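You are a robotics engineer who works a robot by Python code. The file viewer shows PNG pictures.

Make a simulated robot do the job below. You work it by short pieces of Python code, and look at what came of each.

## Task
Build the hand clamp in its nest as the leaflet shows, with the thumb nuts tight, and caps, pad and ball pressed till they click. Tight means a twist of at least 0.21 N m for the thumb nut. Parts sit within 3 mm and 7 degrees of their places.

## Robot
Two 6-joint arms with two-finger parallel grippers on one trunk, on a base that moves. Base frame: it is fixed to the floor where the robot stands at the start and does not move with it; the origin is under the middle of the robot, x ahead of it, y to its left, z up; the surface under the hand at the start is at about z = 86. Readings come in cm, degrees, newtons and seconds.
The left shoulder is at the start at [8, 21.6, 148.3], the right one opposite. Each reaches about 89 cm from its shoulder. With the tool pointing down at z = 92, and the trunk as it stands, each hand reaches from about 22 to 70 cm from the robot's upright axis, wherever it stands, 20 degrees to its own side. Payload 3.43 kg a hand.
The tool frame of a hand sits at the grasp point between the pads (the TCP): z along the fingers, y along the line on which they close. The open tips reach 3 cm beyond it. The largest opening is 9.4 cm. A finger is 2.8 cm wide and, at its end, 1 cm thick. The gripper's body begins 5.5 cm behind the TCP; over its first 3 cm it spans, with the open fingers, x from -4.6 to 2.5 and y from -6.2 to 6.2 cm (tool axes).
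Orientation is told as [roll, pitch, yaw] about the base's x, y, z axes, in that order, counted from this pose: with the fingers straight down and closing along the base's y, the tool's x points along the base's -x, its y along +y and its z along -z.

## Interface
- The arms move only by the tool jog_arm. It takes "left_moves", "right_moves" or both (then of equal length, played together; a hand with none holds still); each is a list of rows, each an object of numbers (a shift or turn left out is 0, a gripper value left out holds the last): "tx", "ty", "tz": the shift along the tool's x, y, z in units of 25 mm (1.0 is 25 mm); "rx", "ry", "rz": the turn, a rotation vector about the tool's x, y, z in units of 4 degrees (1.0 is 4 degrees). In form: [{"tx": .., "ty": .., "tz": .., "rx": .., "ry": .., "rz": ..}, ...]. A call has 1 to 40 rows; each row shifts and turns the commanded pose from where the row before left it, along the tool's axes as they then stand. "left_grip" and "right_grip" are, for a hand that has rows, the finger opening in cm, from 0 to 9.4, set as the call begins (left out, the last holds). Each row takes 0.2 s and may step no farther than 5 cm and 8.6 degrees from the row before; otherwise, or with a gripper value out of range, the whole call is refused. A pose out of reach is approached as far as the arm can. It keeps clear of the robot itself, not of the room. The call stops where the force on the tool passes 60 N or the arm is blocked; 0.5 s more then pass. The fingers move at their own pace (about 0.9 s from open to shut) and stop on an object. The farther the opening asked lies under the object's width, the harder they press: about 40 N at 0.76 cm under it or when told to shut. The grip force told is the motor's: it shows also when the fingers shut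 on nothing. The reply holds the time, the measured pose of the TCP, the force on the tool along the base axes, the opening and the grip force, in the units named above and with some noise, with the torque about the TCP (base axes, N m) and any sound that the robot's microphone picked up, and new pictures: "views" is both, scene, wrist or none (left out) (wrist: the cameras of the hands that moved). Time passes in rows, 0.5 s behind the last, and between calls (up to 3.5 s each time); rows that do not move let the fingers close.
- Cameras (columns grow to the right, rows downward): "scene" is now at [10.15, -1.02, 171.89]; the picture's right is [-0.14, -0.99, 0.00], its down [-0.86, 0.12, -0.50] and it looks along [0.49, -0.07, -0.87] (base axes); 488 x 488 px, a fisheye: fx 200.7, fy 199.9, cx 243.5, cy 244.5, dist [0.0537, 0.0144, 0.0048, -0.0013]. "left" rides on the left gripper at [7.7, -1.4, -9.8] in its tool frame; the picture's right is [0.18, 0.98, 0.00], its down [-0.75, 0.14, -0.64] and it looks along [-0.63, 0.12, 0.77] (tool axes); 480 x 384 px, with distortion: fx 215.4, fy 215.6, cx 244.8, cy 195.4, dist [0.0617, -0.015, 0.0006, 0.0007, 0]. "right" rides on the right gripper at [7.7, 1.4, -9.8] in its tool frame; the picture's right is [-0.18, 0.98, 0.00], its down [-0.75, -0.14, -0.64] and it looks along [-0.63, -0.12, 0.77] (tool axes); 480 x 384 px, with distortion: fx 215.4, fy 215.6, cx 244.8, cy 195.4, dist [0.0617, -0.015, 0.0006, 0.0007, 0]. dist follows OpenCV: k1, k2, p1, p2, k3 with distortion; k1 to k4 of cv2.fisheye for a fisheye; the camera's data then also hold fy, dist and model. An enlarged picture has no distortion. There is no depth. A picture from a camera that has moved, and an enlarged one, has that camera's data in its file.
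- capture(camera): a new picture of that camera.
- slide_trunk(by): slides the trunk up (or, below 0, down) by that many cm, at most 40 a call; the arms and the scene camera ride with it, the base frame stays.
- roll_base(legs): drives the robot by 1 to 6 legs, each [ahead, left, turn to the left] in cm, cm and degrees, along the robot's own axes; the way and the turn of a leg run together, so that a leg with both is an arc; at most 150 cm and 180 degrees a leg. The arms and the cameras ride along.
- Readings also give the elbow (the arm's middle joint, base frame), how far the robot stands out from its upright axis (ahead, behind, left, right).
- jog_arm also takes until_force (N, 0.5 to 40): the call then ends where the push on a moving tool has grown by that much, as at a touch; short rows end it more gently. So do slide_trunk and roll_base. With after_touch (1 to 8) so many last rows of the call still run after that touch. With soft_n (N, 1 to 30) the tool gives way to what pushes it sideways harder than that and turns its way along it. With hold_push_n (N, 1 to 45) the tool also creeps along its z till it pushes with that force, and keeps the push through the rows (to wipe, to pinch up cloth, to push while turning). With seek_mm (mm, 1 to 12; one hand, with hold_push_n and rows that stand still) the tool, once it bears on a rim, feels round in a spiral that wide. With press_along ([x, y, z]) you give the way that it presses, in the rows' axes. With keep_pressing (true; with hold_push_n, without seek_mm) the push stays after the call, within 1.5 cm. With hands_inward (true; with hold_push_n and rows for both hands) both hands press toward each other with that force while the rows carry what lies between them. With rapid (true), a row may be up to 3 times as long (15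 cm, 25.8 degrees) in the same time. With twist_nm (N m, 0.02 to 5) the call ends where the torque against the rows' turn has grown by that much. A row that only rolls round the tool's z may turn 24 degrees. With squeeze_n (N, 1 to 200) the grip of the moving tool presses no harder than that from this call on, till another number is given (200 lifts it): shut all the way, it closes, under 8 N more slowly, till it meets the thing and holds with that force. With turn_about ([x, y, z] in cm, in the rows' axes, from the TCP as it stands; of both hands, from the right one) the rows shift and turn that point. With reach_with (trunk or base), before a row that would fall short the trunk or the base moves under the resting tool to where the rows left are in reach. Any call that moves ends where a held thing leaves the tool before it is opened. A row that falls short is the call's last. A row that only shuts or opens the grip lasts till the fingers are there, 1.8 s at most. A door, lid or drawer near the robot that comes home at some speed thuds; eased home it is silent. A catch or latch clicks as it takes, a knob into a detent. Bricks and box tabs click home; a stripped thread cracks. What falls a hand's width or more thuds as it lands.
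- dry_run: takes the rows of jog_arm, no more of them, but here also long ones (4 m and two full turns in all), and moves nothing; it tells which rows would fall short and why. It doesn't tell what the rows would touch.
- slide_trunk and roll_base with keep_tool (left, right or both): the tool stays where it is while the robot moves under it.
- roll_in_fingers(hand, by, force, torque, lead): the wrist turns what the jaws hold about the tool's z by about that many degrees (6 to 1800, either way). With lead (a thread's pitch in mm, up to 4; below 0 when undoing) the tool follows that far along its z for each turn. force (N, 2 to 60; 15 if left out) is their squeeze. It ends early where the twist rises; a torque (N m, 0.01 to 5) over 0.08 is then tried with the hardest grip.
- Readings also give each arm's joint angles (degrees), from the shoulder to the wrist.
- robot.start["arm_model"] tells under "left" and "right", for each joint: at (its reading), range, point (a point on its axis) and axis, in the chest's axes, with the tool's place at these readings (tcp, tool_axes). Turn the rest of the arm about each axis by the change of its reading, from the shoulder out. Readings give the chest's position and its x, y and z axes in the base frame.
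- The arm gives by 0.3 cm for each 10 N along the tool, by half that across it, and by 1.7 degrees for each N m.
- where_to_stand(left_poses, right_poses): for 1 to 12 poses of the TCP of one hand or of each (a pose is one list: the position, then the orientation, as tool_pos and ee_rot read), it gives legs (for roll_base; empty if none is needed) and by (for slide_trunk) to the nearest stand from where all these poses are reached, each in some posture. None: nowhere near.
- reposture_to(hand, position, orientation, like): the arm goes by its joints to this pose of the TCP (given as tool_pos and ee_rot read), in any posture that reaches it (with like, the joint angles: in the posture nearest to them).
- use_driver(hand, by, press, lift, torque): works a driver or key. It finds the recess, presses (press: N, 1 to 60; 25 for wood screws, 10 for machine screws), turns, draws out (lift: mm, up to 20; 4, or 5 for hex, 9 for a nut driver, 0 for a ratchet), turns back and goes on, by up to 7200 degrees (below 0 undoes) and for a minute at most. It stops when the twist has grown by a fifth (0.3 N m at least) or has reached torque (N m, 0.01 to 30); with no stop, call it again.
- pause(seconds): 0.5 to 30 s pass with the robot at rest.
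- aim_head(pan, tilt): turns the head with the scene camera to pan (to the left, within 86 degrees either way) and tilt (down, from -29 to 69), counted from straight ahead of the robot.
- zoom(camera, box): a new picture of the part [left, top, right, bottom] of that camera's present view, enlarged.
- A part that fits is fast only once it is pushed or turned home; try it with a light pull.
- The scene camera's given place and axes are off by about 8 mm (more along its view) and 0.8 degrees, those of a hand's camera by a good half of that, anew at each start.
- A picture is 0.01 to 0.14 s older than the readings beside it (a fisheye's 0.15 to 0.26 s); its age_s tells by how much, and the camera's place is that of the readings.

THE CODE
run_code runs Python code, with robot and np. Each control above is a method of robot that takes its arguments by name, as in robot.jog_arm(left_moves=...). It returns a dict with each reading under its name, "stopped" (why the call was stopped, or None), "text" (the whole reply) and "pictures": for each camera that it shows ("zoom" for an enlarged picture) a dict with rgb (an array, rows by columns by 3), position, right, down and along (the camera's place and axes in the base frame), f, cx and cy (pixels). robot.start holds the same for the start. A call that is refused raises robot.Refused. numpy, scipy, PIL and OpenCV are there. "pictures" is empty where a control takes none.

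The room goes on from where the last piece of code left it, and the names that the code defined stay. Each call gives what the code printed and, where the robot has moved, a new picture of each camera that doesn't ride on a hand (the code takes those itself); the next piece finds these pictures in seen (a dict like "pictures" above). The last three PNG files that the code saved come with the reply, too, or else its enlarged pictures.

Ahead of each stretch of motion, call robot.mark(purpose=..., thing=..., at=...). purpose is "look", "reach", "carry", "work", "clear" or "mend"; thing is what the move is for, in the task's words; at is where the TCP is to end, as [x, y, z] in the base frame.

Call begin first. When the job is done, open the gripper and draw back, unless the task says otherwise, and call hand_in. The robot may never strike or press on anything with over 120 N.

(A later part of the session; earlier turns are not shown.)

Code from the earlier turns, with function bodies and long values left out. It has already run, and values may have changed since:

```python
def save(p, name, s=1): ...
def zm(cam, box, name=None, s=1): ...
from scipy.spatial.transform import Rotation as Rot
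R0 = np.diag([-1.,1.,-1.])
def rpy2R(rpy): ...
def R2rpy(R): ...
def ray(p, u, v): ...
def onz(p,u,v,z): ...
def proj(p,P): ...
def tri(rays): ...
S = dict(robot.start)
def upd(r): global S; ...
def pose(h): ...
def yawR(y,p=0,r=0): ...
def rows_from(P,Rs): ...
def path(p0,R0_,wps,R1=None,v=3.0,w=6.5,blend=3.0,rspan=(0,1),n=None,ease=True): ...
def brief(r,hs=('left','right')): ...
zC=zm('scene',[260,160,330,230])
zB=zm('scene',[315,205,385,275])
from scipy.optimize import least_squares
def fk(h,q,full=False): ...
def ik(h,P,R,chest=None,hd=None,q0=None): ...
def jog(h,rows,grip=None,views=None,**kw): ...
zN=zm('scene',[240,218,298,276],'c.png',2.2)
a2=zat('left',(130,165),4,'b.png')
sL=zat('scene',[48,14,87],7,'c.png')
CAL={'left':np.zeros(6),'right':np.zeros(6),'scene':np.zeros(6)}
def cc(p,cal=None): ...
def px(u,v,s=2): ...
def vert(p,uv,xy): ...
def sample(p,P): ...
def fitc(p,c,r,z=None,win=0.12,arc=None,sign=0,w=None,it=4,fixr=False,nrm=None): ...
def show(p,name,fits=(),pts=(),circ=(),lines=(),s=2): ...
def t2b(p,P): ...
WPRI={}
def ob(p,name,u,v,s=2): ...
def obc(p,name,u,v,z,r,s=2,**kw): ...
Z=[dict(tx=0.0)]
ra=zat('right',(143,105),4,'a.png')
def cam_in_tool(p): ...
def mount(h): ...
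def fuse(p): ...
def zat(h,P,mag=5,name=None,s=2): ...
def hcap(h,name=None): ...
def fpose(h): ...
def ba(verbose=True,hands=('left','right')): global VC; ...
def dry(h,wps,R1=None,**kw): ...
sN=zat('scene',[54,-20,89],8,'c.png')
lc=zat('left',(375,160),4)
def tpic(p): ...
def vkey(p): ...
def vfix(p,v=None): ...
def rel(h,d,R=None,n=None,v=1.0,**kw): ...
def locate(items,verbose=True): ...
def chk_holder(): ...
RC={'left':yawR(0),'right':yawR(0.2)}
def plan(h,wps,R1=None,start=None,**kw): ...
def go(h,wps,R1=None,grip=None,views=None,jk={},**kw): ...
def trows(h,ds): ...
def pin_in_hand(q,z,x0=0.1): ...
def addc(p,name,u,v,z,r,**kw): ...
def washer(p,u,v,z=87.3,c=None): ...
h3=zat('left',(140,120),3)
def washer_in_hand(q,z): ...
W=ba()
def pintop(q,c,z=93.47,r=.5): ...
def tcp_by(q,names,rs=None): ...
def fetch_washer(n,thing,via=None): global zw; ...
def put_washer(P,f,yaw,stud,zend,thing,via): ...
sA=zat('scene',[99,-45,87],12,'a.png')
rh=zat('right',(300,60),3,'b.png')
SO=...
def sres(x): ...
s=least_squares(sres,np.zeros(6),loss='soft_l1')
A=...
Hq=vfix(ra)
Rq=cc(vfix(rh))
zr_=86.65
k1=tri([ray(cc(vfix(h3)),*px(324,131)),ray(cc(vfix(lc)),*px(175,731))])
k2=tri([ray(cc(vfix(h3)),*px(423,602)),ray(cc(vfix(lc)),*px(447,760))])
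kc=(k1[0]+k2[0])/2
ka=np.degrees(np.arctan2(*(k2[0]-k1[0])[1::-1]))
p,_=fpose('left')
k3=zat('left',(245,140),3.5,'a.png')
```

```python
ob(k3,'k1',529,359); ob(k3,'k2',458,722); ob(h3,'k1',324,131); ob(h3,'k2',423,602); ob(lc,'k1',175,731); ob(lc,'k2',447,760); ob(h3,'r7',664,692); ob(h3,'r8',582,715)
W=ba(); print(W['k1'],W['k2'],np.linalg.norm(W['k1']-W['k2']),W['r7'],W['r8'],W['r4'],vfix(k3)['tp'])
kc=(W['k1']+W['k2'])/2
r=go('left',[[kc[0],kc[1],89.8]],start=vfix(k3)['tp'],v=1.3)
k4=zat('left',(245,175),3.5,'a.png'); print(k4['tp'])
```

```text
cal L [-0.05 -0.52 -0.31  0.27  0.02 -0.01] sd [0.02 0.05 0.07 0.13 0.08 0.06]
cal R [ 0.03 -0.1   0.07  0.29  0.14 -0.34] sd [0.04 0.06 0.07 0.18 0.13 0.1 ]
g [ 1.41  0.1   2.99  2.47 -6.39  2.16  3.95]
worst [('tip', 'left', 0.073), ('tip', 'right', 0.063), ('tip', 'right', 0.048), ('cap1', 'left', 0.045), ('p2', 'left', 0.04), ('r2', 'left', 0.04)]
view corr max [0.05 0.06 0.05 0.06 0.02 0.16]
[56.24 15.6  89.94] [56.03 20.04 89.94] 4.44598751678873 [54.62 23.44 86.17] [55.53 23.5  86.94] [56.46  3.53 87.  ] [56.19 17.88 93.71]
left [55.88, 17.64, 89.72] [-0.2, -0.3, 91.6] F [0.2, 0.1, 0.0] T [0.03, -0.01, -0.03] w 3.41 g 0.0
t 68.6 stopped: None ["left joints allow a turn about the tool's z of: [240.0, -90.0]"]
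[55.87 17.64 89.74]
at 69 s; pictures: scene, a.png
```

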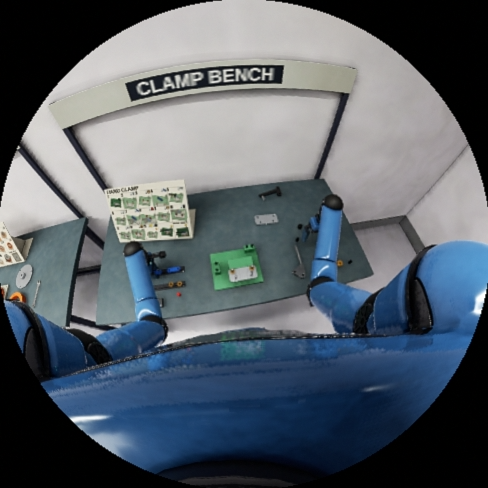

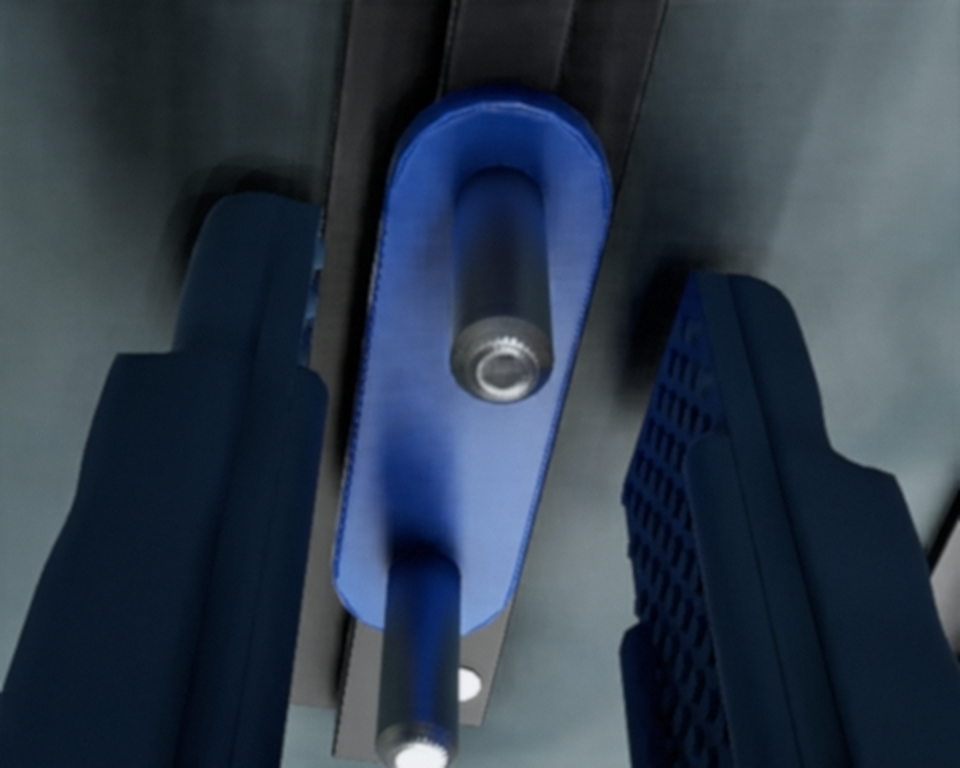

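```python
r=jog('left',trows('left',[[.22,.1,.1]])+Z,grip=0.0,squeeze_n=20)
if S['left_gripper_force']<8: r=jog('left',Z*3)
k5=zat('left',(245,185),3.5,'a.png'); print(k5['tp'])
```

```text
left [55.99, 17.76, 89.84] [-0.2, -0.3, 91.6] F [-0.8, 0.2, 0.1] T [0.01, 0.03, -0.01] w 1.93 g 16.8
t 69.7 stopped: None ["left joints allow a turn about the tool's z of: [240.0, -90.0]"]
[56.05 17.75 89.87]
at 70 s; pictures: scene, a.png
```

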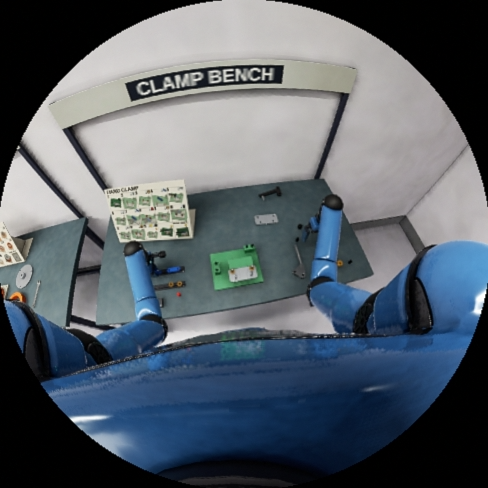

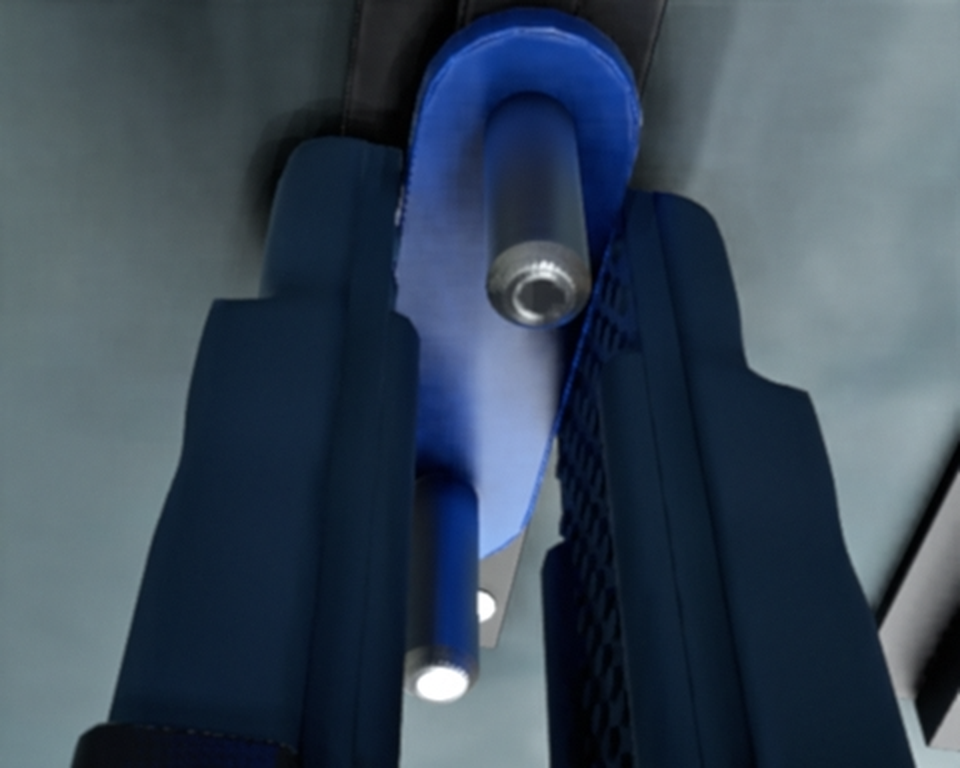

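```python
t=cc(tpic(k5)); kB=onz(t,*px(543,294),0.07); kA=onz(t,*px(441,682),0.07); print(kB,kA,np.linalg.norm(kA-kB))
LA=np.array([55.63,-20.06]); LB=np.array([53.37,-23.89]); lcen=(LA+LB)/2; lang=np.degrees(np.arctan2(*(LA-LB)[::-1]))
hang=np.degrees(np.arctan2(*(kA-kB)[1::-1])); yaw=lang-hang; print(lang,hang,yaw)
tgt=np.r_[lcen,0]-Rot.from_euler('z',yaw,degrees=True).apply((kA+kB)/2); print(tgt)
robot.mark(purpose='carry',thing='link with pins',at=[tgt[0],tgt[1],93.25])
p,_=fpose('left')
r=go('left',[[p[0],p[1],96],[55,-12,99.3],[tgt[0],tgt[1],99.0],[tgt[0],tgt[1],94.4]],yawR(yaw),v=4.0,w=8,blend=3,rspan=(.05,.85))
m1=hcap('left','a.png')
m2=zat('left',(300,135),2.6,'b.png')
```

```text
[-2.06  0.06  0.07] [2.43 0.04 0.07] 4.491017342753757
59.45606619384896 -0.29201097352279665 59.74807716737176
[ 54.45 -22.16  -0.07]
left [54.87, -22.14, 94.22] [-0.2, -0.1, 60.0] F [0.5, -0.1, -0.7] T [0.03, -0.01, 0.01] w 1.89 g 19.1
t 73.3 stopped: None ["left joints allow a turn about the tool's z of: [260.0, -70.0]"]
at 73 s; pictures: scene, a.png, b.png
```

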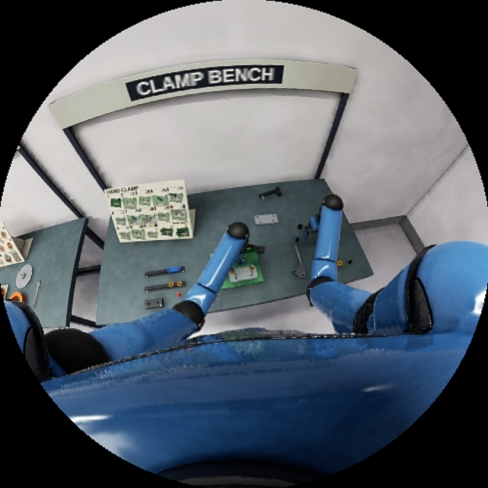

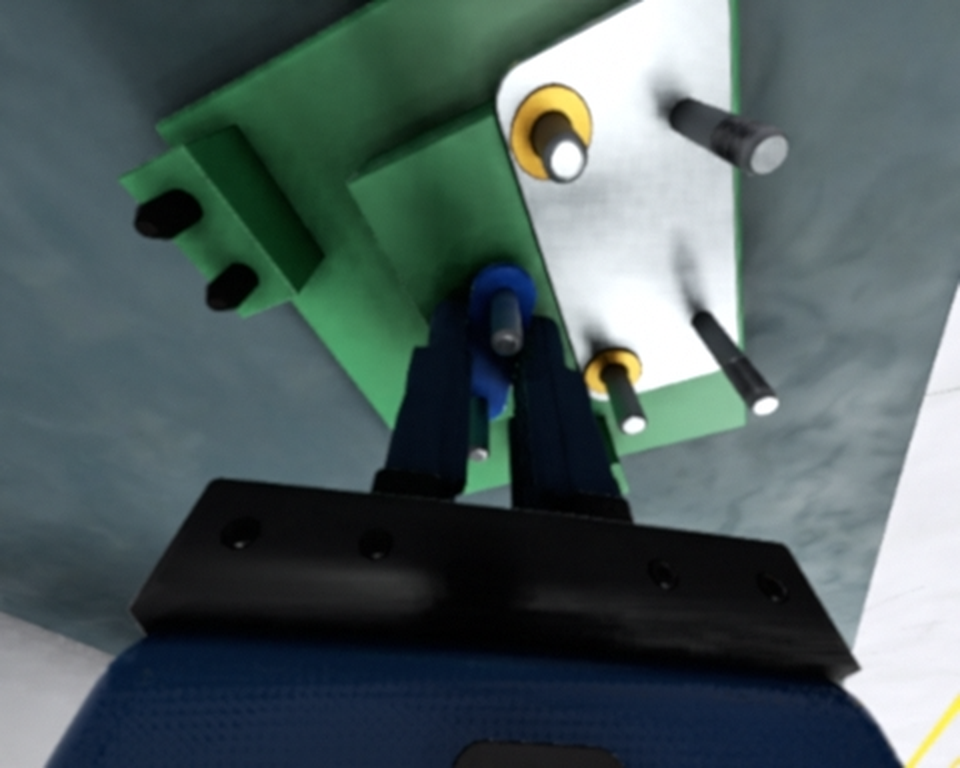

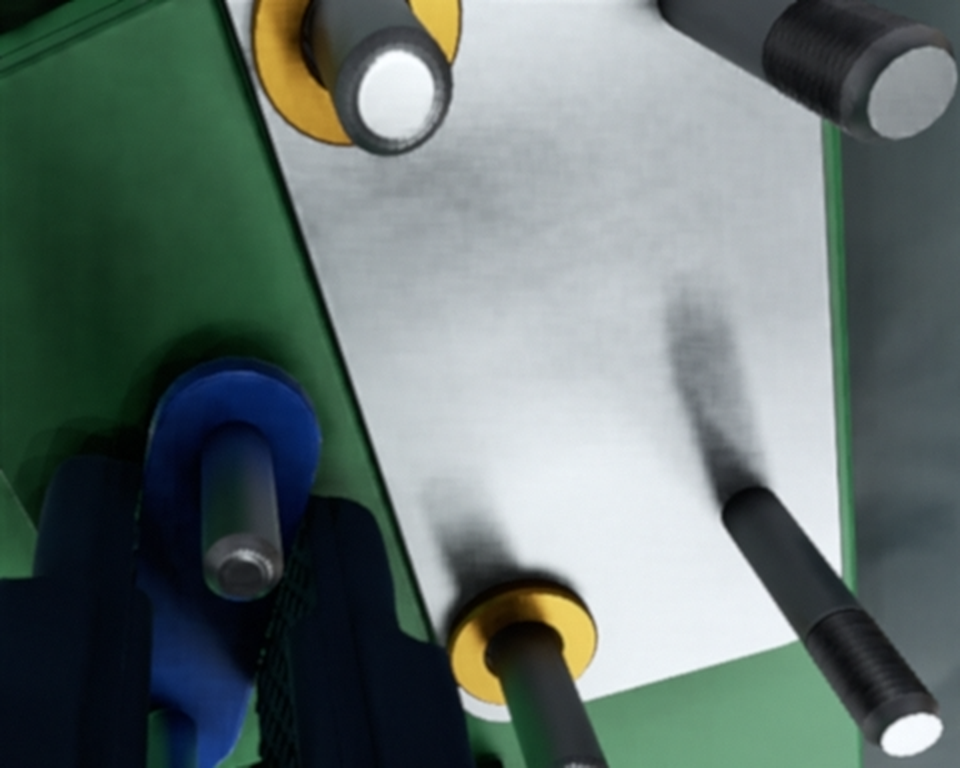

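```python
m3=zat('left',(115,125),3.5,'a.png'); m4=zat('left',(280,205),3.5,'b.png'); 
fs=[obc(m2,'sR',912,92,94.94,.3,win=.05,fixr=True),obc(m2,'sL',911,734,94.9,.3,win=.05,fixr=True)]
```

```text
at 73 s; pictures: a.png, b.png
```

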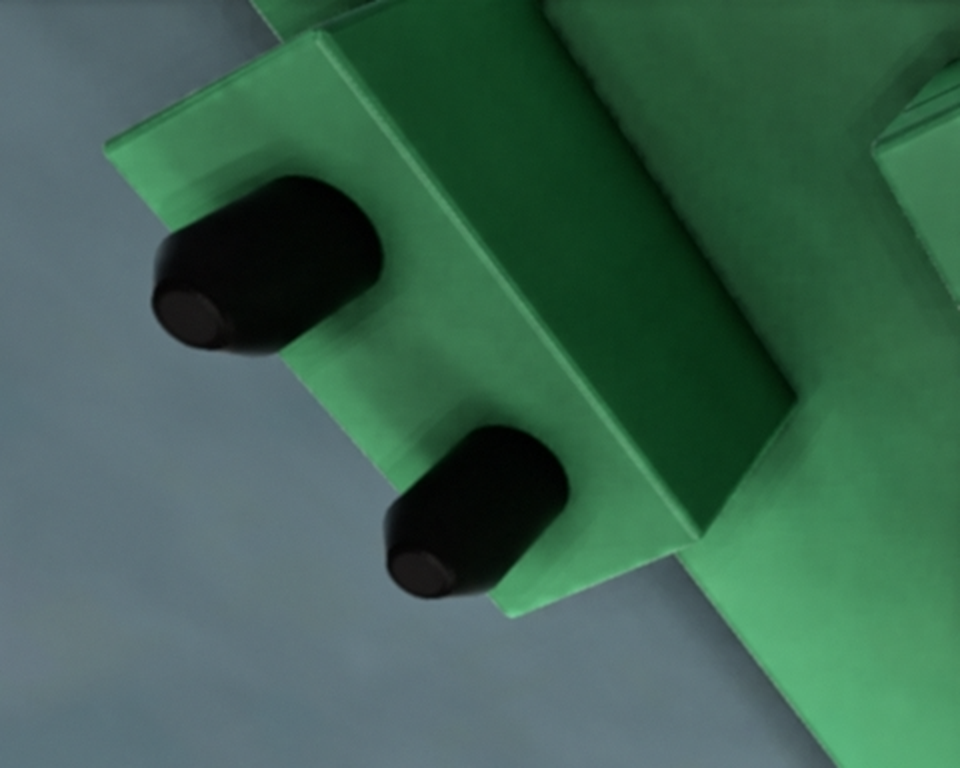

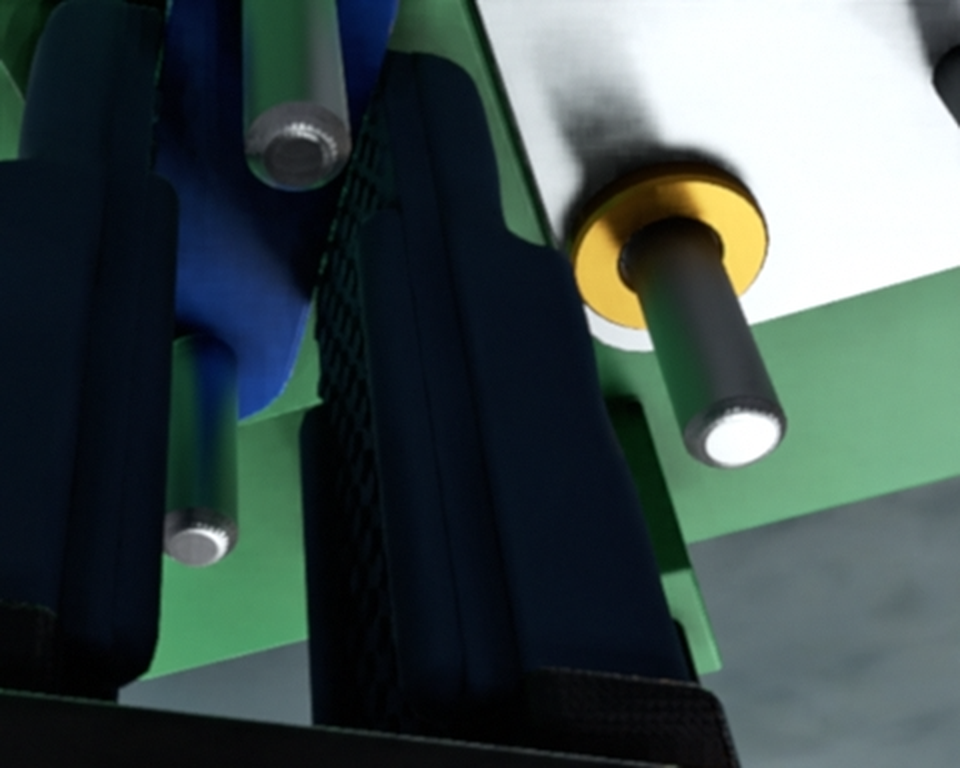

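```python
ob(m3,'pb2',187,317); ob(m3,'pb1',420,571); ob(m3,'sb2',318,33); del WPRI['pb1']
W=ba(); print({k:W[k] for k in ('hL','hR','sL','sR','pa1','pa2','pb1','pb2','sb2')})
mq=vfix(m4); t=cc(tpic(m4)); kB2=onz(t,*px(293,158),0.07); kA2=onz(t,*px(194,545),0.07); print('in hand',kB2,kA2)
A_=mq['tp']+mq['tR']@R0@kA2; B_=mq['tp']+mq['tR']@R0@kB2; print('now',A_,B_,mq['tp'],m4['tp'])
print('pins',onz(cc(vfix(m2)),*px(396,96),93.47),onz(cc(mq),*px(741,438),93.47))
ny=np.degrees(np.arctan2(*(W['hL']-W['hR'])[1::-1]))-90; print('nest yaw',ny,np.degrees(np.arctan2(*(W['pa2']-W['pa1'])[1::-1])),np.degrees(np.arctan2(*(W['pb1']-W['pb2'])[1::-1]))-90,np.degrees(np.arctan2(*(W['sL']-W['sR'])[1::-1]))-90)
Rn=Rot.from_euler('z',2.55,degrees=True)
for k in ('hR','sL','sR','pa1','pa2','pb1','pb2'): print(k,Rn.inv().apply(W[k]-W['hL']))
```

```text
cal L [-0.06 -0.54 -0.28  0.21  0.03 -0.03] sd [0.02 0.05 0.07 0.11 0.08 0.06]
cal R [ 0.03 -0.12  0.09  0.22  0.11 -0.33] sd [0.03 0.06 0.07 0.17 0.13 0.1 ]
g [ 1.41  0.09  2.99  2.46 -6.36  2.16  3.94]
worst [('tip', 'left', 0.071), ('tip', 'right', 0.06), ('tip', 'right', 0.053), ('cap1', 'left', 0.046), ('p2', 'left', 0.041), ('r2', 'left', 0.039)]
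view corr max [0.08 0.06 0.06 0.06 0.02 0.16]
{'hL': array([ 50.91, -18.7 ,  90.25]), 'hR': array([ 51.33, -27.37,  90.18]), 'sL': array([ 47.61, -19.82,  94.83]), 'sR': array([ 47.9 , -26.53,  94.86]), 'pa1': array([ 52.31, -12.13,  92.42]), 'pa2': array([ 55.42, -11.97,  92.42]), 'pb1': array([ 61.82, -26.74,  92.4 ]), 'pb2': array([ 61.94, -29.07,  92.42]), 'sb2': array([ 60.82, -30.3 ,  90.53])}
in hand [-2.02 -0.    0.07] [ 2.44 -0.01  0.07]
now [ 56.1  -19.96  94.34] [ 53.87 -23.82  94.33] [ 54.88 -22.06  94.26] [ 54.94 -22.13  94.27]
pins [ 51.31 -27.38  93.47] [ 50.94 -18.75  93.47]
nest yaw 2.7757937803780095 2.9166025144015784 2.7369952749156425 2.4735519798201864
hR [ 0.03 -8.68 -0.07]
sL [-3.35 -0.97  4.58]
sR [-3.35 -7.69  4.61]
pa1 [1.69 6.5  2.17]
pa2 [4.8  6.52 2.17]
pb1 [10.54 -8.52  2.15]
pb2 [ 10.55 -10.85   2.17]
at 73 s; pictures: none, as the robot has not moved
```

```python
LA=np.array([55.69,-20.01]); LB=np.array([53.45,-23.88])
def link_err():
    q=zat('left',(300,135),2.2); qq=tcp_by(q,['sR','sL']); A_=qq['tp']+qq['tR']@R0@kA2; B_=qq['tp']+qq['tR']@R0@kB2
    d=((LA+LB)-(A_+B_)[:2])/2; print('tcp',qq['tp'],'A',A_,'B',B_,'d',d); show(qq,'a.png',circ=[(W['sR'],.3),(W['sL'],.3)]); return d,qq
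r=jog('left',trows('left',[[-.2,-.03,-.3]]*2))
d,qq=link_err()
r=jog('left',trows('left',[[d[0],d[1],-.1]]+[[0,0,-.15]]*5),until_force=3)
d,qq=link_err()
```

```text
left [54.51, -22.21, 93.63] [-0.2, -0.2, 60.0] F [0.4, 1.1, -0.4] T [-0.02, 0.0, 0.01] w 1.89 g 20.2
t 74.1 stopped: None ["left joints allow a turn about the tool's z of: [260.0, -70.0]"]
tcp [ 54.44 -22.22  93.73] A [ 55.66 -20.11  93.81] B [ 53.43 -23.97  93.79] d [0.03 0.09]
left [54.47, -22.02, 93.16] [-0.1, -0.1, 60.0] F [0.8, -0.2, 1.3] T [-0.01, 0.04, -0.01] w 1.89 g 19.7
t 75.5 stopped: stopped in row 5 (left hand): the force on the tool changed by as much as was asked; the commanded pose now lies on the row's line, as far along as the tool got ["left joints allow a turn about the tool's z of: [260.0, -70.0]", "stopped in row 5 (left hand): the force on the tool changed by as much as was asked; the commanded pose now lies on the row's line, as far along as the tool got"]
tcp [ 54.39 -22.07  93.24] A [ 55.62 -19.97  93.31] B [ 53.38 -23.82  93.31] d [ 0.07 -0.05]
at 76 s; pictures: scene, a.png
```

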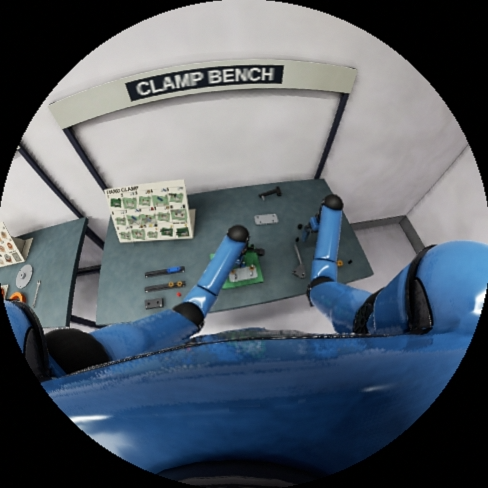

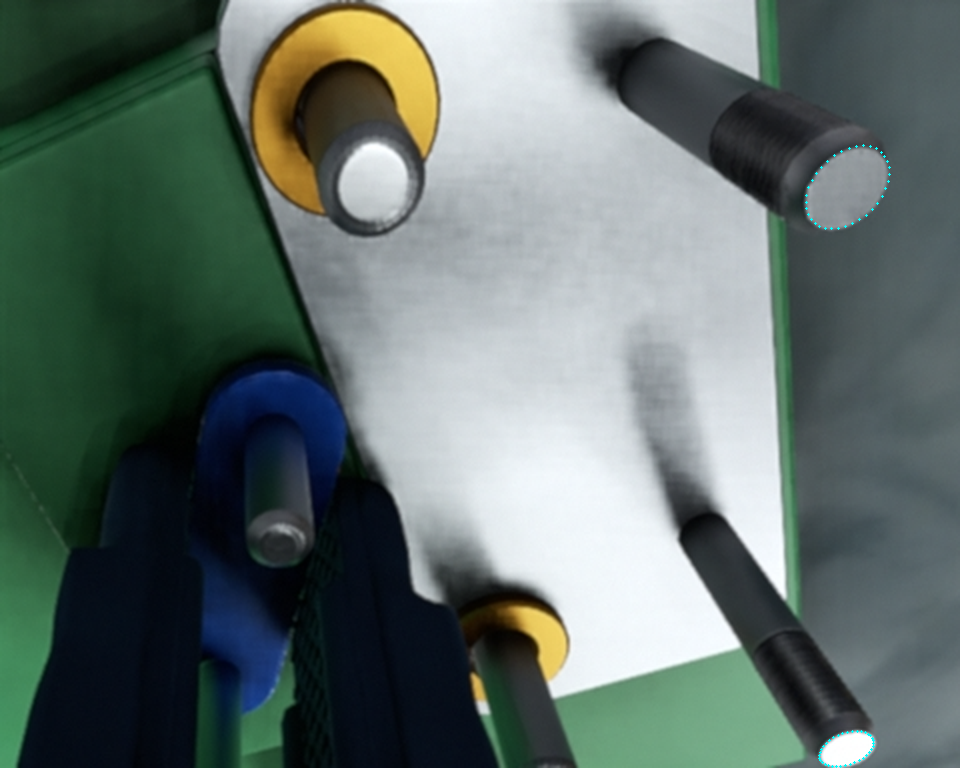

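```python
robot.mark(purpose='clear',thing='link with pins',at=[54.4,-22.1,99])
r=jog('left',Z,grip=3.3)
q=zat('left',(280,170),2.4,'a.png'); n1=q
def wts(**k): return robot.where_to_stand(**k)['text'].replace('\n',' ')
print(wts(left_poses=[[-60,20,100,0,0,90]],right_poses=[[20,20,100,0,0,90]]))
print(wts(left_poses=[[-40,-10,100,0,0,180]],right_poses=[[-40,70,100,0,0,180]]))
for x in (92,95,97,98.6,100,101,102,104):
    print(x,wts(right_poses=[[x,-47.4,89.3,0,0,106]]),'| z100',wts(right_poses=[[x,-47.4,100,0,0,106]]))
A=cc(sA); print(onz(A,*px(0,367),86),onz(A,*px(975,235),86))
sc=dict(robot.capture(camera='scene')['pictures']['scene']); sc['h']='scene'
zE=zm('scene',[80,250,240,350],'b.png',2); zF=zm('scene',[240,240,400,340],'c.png',2)
```

```text
left [54.49, -22.03, 93.16] [-0.1, -0.1, 60.0] F [0.2, -0.5, 1.3] T [-0.04, 0.04, -0.01] w 3.31 g 0.1
t 76.3 stopped: None ["left joints allow a turn about the tool's z of: [260.0, -70.0]"]
legs: [[-22.5, 7.5, 0.0], [0.0, 0.0, 60.0]] by: 0.0
legs: None by: None
92 legs: [[15.0, -7.5, 0.0], [0.0, 0.0, 15.0]] by: -20.0 | z100 legs: [[15.0, -7.5, 0.0], [0.0, 0.0, 15.0]] by: -10.0
95 legs: [[15.0, -7.5, 0.0], [0.0, 0.0, 15.0]] by: -20.0 | z100 legs: [[15.0, -7.5, 0.0], [0.0, 0.0, 15.0]] by: -10.0
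97 legs: [[15.0, -7.5, 0.0], [0.0, 0.0, 15.0]] by: -20.0 | z100 legs: [[15.0, -7.5, 0.0], [0.0, 0.0, 15.0]] by: -10.0
98.6 legs: [[15.0, -7.5, 0.0], [0.0, 0.0, 15.0]] by: -30.0 | z100 legs: [[15.0, -7.5, 0.0], [0.0, 0.0, 15.0]] by: -20.0
100 legs: [[15.0, -7.5, 0.0], [0.0, 0.0, 15.0]] by: -30.0 | z100 legs: [[15.0, -7.5, 0.0], [0.0, 0.0, 15.0]] by: -20.0
101 legs: None by: None | z100 legs: None by: None
102 legs: None by: None | z100 legs: None by: None
104 legs: None by: None | z100 legs: None by: None
[106.39 -32.21  86.  ] [107.9 -65.5  86. ]
at 76 s; pictures: scene, a.png, b.png, c.png
```

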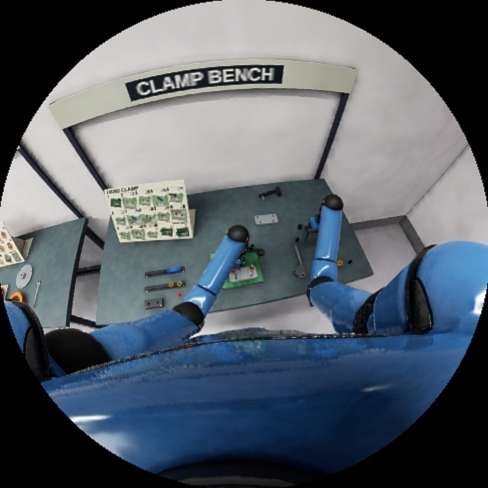

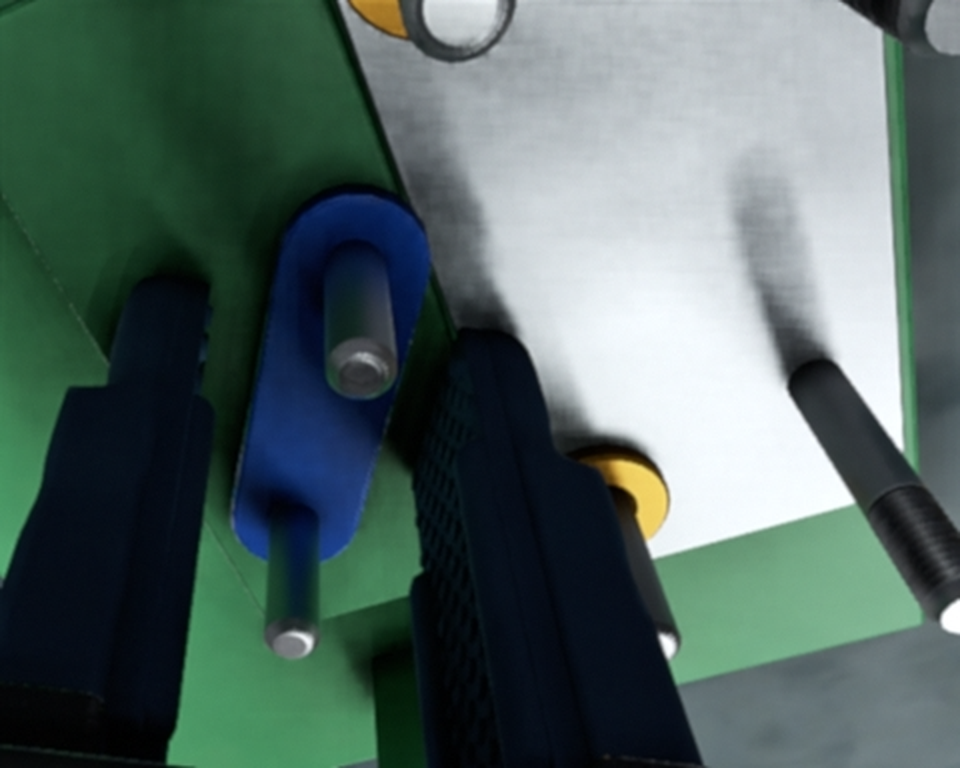

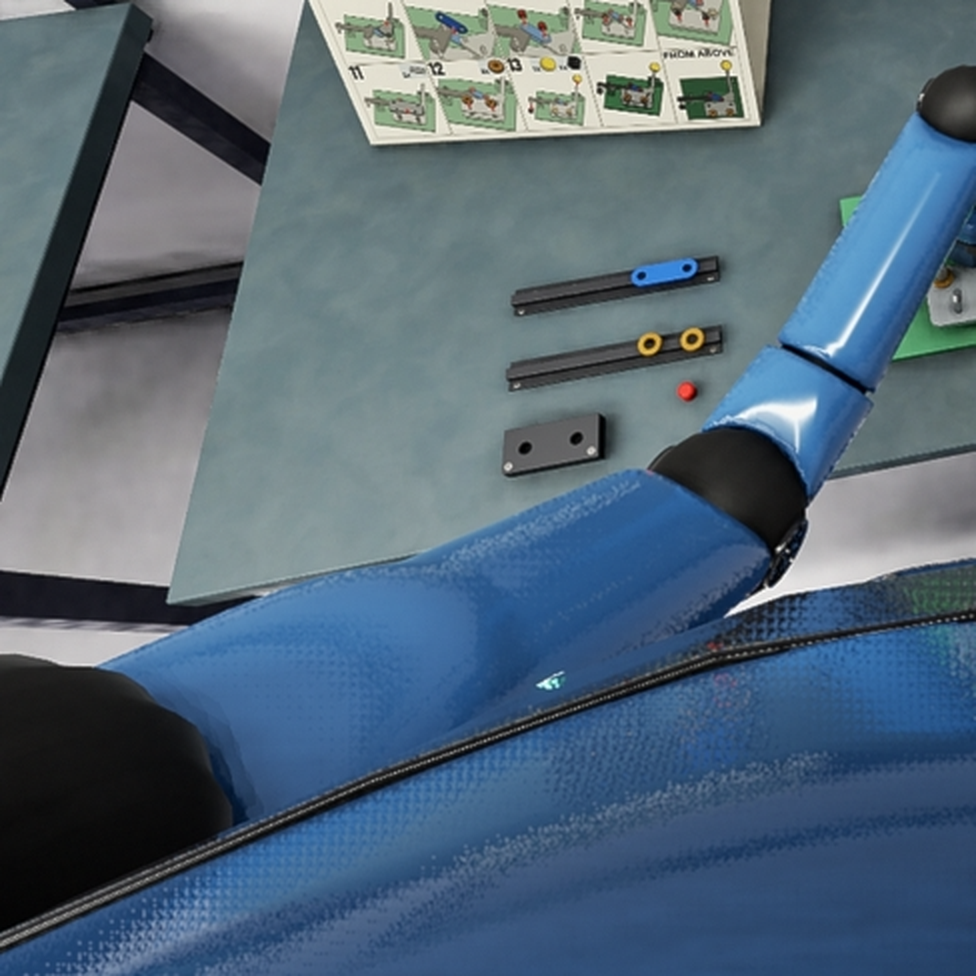

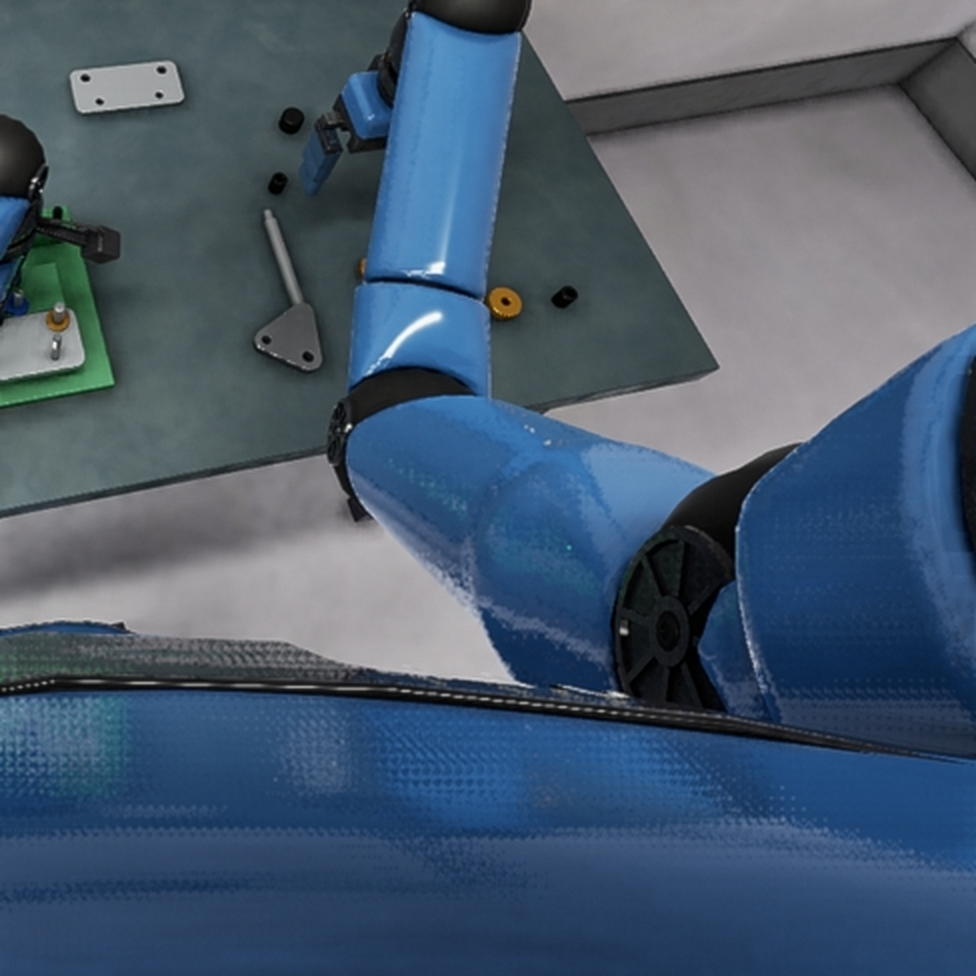

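```python
zF['h']='scene'; zE['h']='scene'
print('wall',onz(cc(zF),*px(592,135),0),onz(cc(zF),*px(900,86),0))
print('edge',onz(cc(zF),*px(0,508),86),onz(cc(zF),*px(325,450),86),onz(cc(zF),*px(718,367),86))
print('foot',onz(cc(zF),*px(352,518),0),onz(cc(zF),*px(365,516),0))
def Ry(a): return Rot.from_euler('y',a,degrees=True).as_matrix()
def Rz(a): return Rot.from_euler('z',a,degrees=True).as_matrix()
def Rx(a): return Rot.from_euler('x',a,degrees=True).as_matrix()
GA=np.array([98.64,-47.44,89.3]); B=np.array([22.8,-24.8,0]); hd=15
for z,dz in ((109,0),(94,-15),(89.3,-15),(89.3,-13)):
    print(z,dz,ik('right',[GA[0],GA[1],z],yawR(106.7),B+[.27,0,148.19+dz],hd))
relA=Rz(-hd)@(GA-B); print(relA)
b0=np.array([*S['robot x, y, heading'][:2],0]); print(b0,S['chest position'])
Lt=b0+[40,20,113]; RLt=Ry(-28)@yawR(85); print(ik('left',Lt,RLt))
Rt=b0+[relA[0]-1.5,relA[1],109]; print(Rt,ik('right',Rt,yawR(91.7)))
p,_=fpose('left'); n=20
rl=plan('left',[[p[0],p[1],100],[50,-6,107],Lt],RLt,n=n,blend=4,rspan=(.15,1)); rr=plan('right',[Rt],yawR(91.7),n=n)
print(robot.dry_run(left_moves=rl,right_moves=rr)['text'])
```

```text
wall [ 114.51 -160.67    0.  ] [ 117.19 -236.09    0.  ]
edge [ 36.23 -19.72  86.  ] [ 37.03 -49.71  86.  ] [ 39.28 -89.37  86.  ]
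foot [ 43.74 -82.54   0.  ] [ 43.74 -84.92   0.  ]
109 0 (array([  18.6,   50.9,    0. ,   47.9,    0. ,  -98.9, -110.3]), 0.0, 16.1)
94 -15 (array([  18.6,   50.9,    0. ,   47.9,    0. ,  -98.9, -110.3]), 0.0, 16.1)
89.3 -15 (array([  18.6,   51.5,    0. ,   38.4,    0. ,  -89.9, -110.3]), 0.0, 25.1)
89.3 -13 (array([  18.6,   52.8,    0. ,   32.2,    0. ,  -85. , -110.3]), 0.0, 30.0)
[ 67.4 -41.5  89.3]
[  7.94 -17.26   0.  ] [7.99, -17.02, 148.15]
(array([  -4.9,  -10.6,    0. ,  144.2,   -2.3, -105.7,   88.5]), 0.0, 2.8)
[ 73.84 -58.76 109.  ] (array([  19.5,   47.9,    0. ,   53.8,    0. , -101.7, -111. ]), 0.0, 13.3)
every row is in reach
at 76 s; pictures: scene
```

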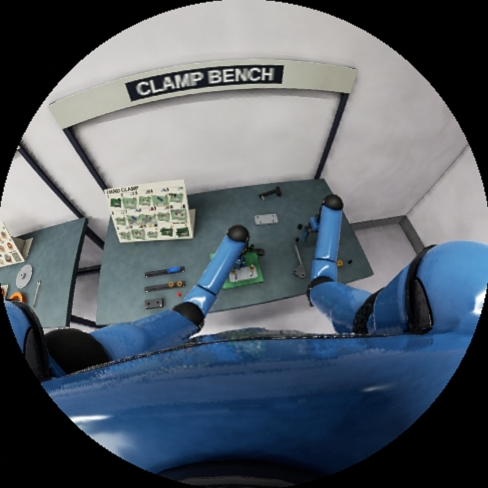

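```python
Lt=b0+[44,20,113]; p,_=fpose('left'); n=18
rl=plan('left',[[p[0],p[1],100.5],[53,-6,107],Lt],RLt,n=n,blend=3,rspan=(.2,1)); rr=plan('right',[Rt],yawR(91.7),n=n)
d=robot.dry_run(left_moves=rl,right_moves=rr)['text']; print(d); assert 'every row' in d
robot.mark(purpose='reach',thing='clamp arm',at=list(GA))
r=upd(robot.jog_arm(left_moves=rl,right_moves=rr,right_grip=3.6)); brief(r); RC['left']=RLt; RC['right']=yawR(91.7)
print(r['stands out'])
sN2=zat('scene',[53,-22,91],9,'a.png'); o1=hcap('right','b.png')
```

```text
every row is in reach
left [51.76, 2.68, 113.26] [-28.0, -2.2, 85.8] F [-0.4, -0.4, 1.0] T [0.0, 0.0, -0.02] w 3.31 g 0.1
right [74.06, -58.7, 108.95] [0.4, -0.2, 91.8] F [0.1, 0.6, -0.1] T [-0.01, 0.02, 0.01] w 3.63 g 0.1
t 80.2 stopped: None ["left joints allow a turn about the tool's z of: [260.0, -80.0]", "right joints allow a turn about the tool's z of: [280.0, -60.0]"]
[70.9, 40.4, 34.5, 52.3]
at 80 s; pictures: scene, a.png, b.png
```

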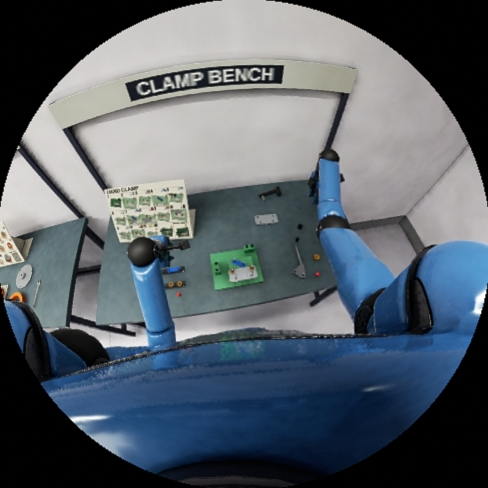

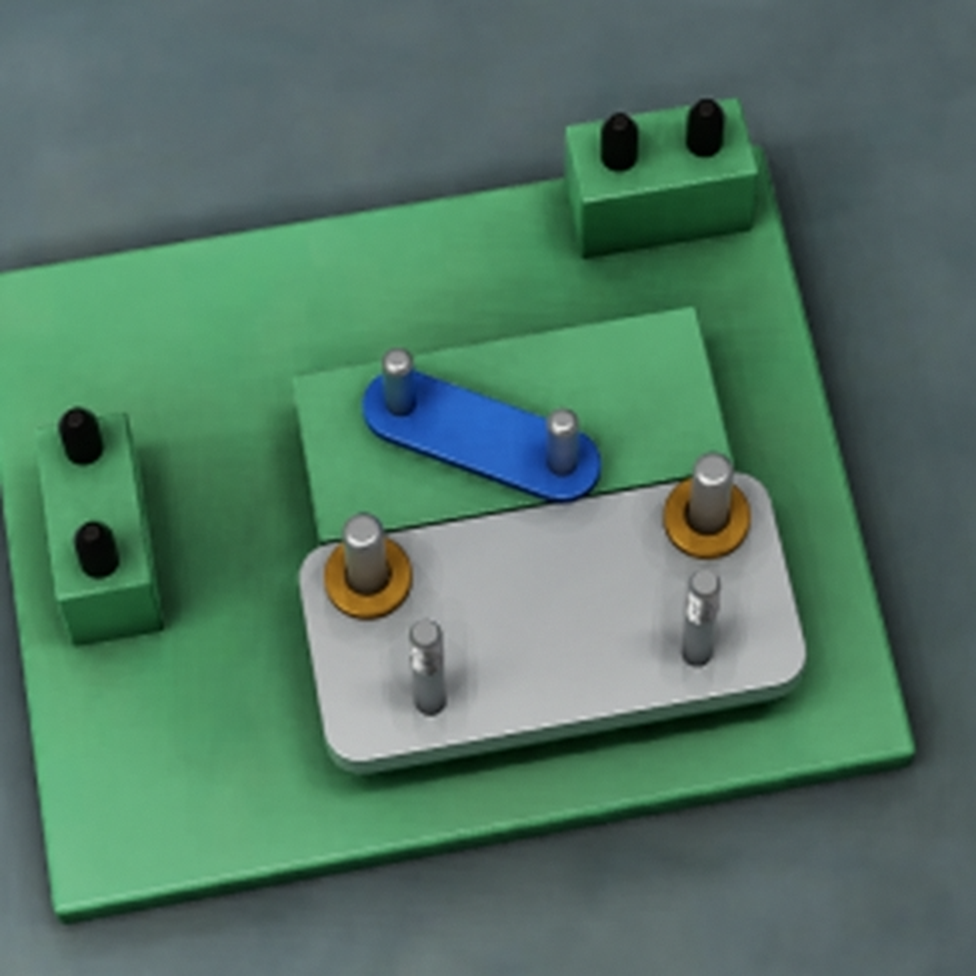

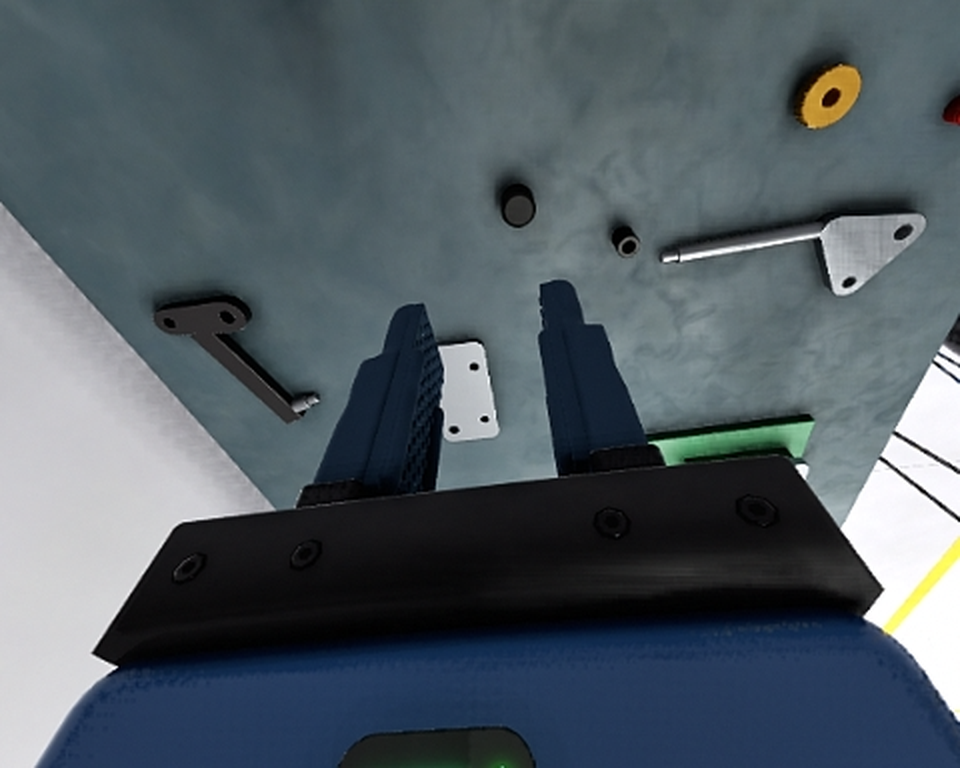

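```python
o2=zat('right',(425,90),3,'a.png'); o3=zat('right',(290,115),4,'b.png'); o4=zat('right',(120,178),4,'c.png'); o5=zat('right',(235,185),4)
sR2=zat('scene',[52,-64,87],7)
```

```text
at 80 s; pictures: a.png, b.png, c.png
```

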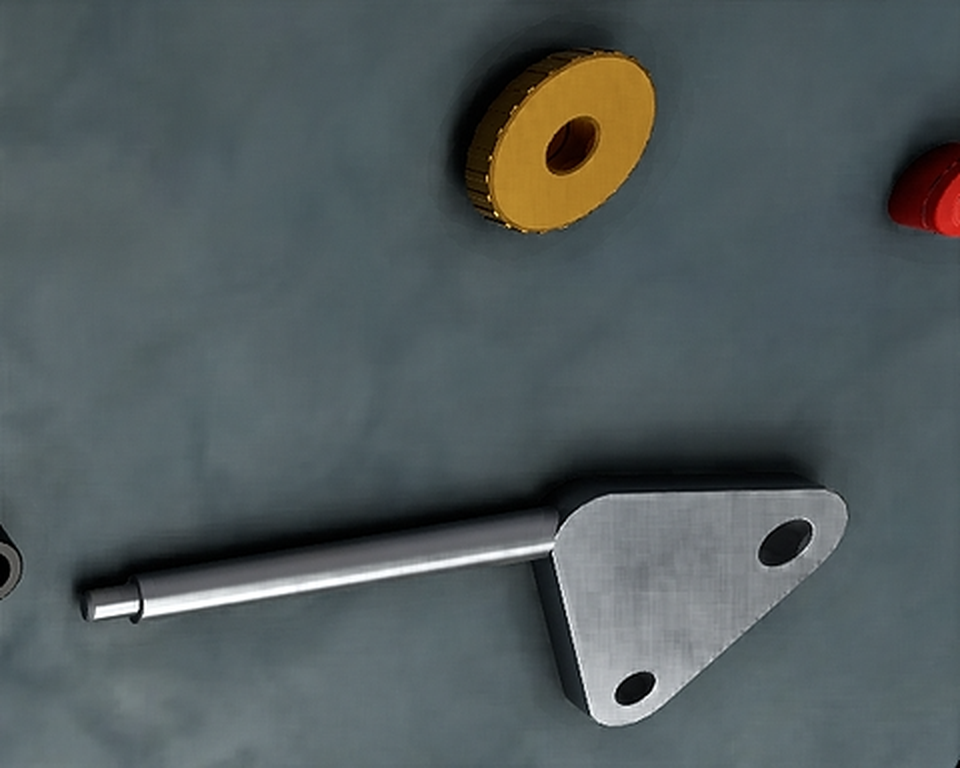

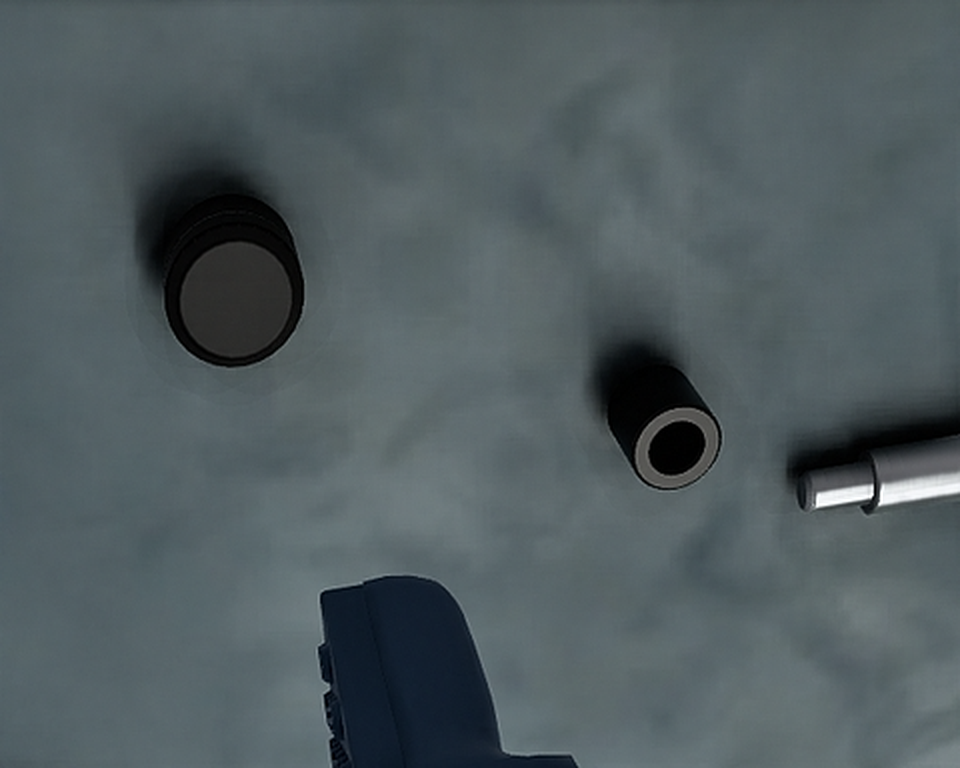

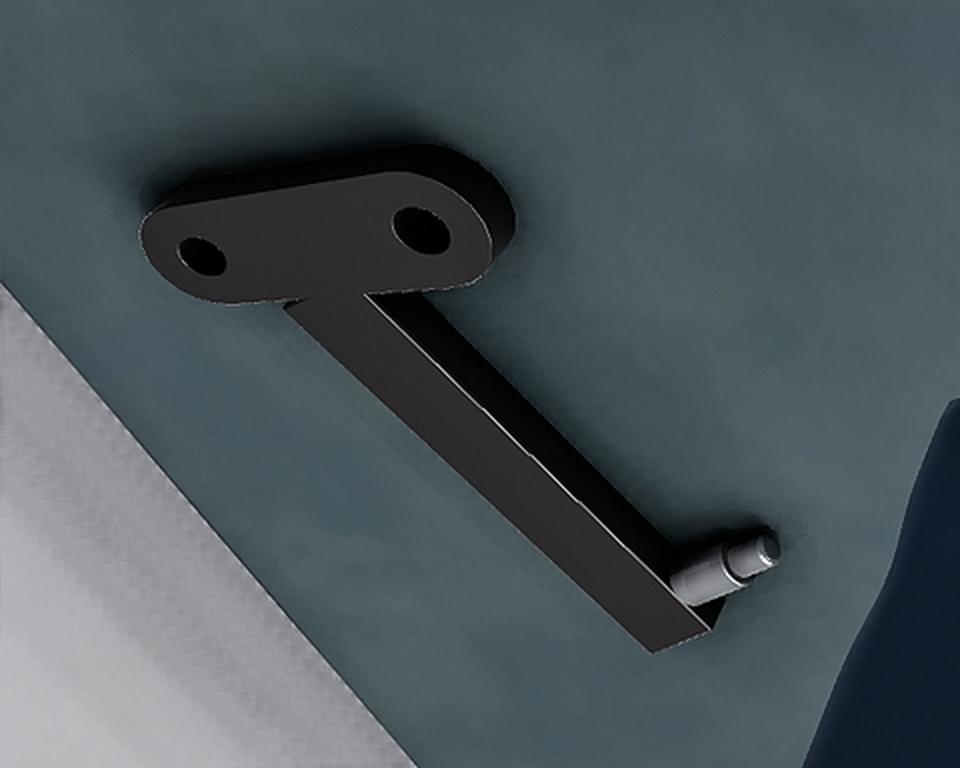

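```python
save(o5,'a.png',2); save(sR2,'b.png',2)
```

```text
at 80 s; pictures: a.png, b.png
```

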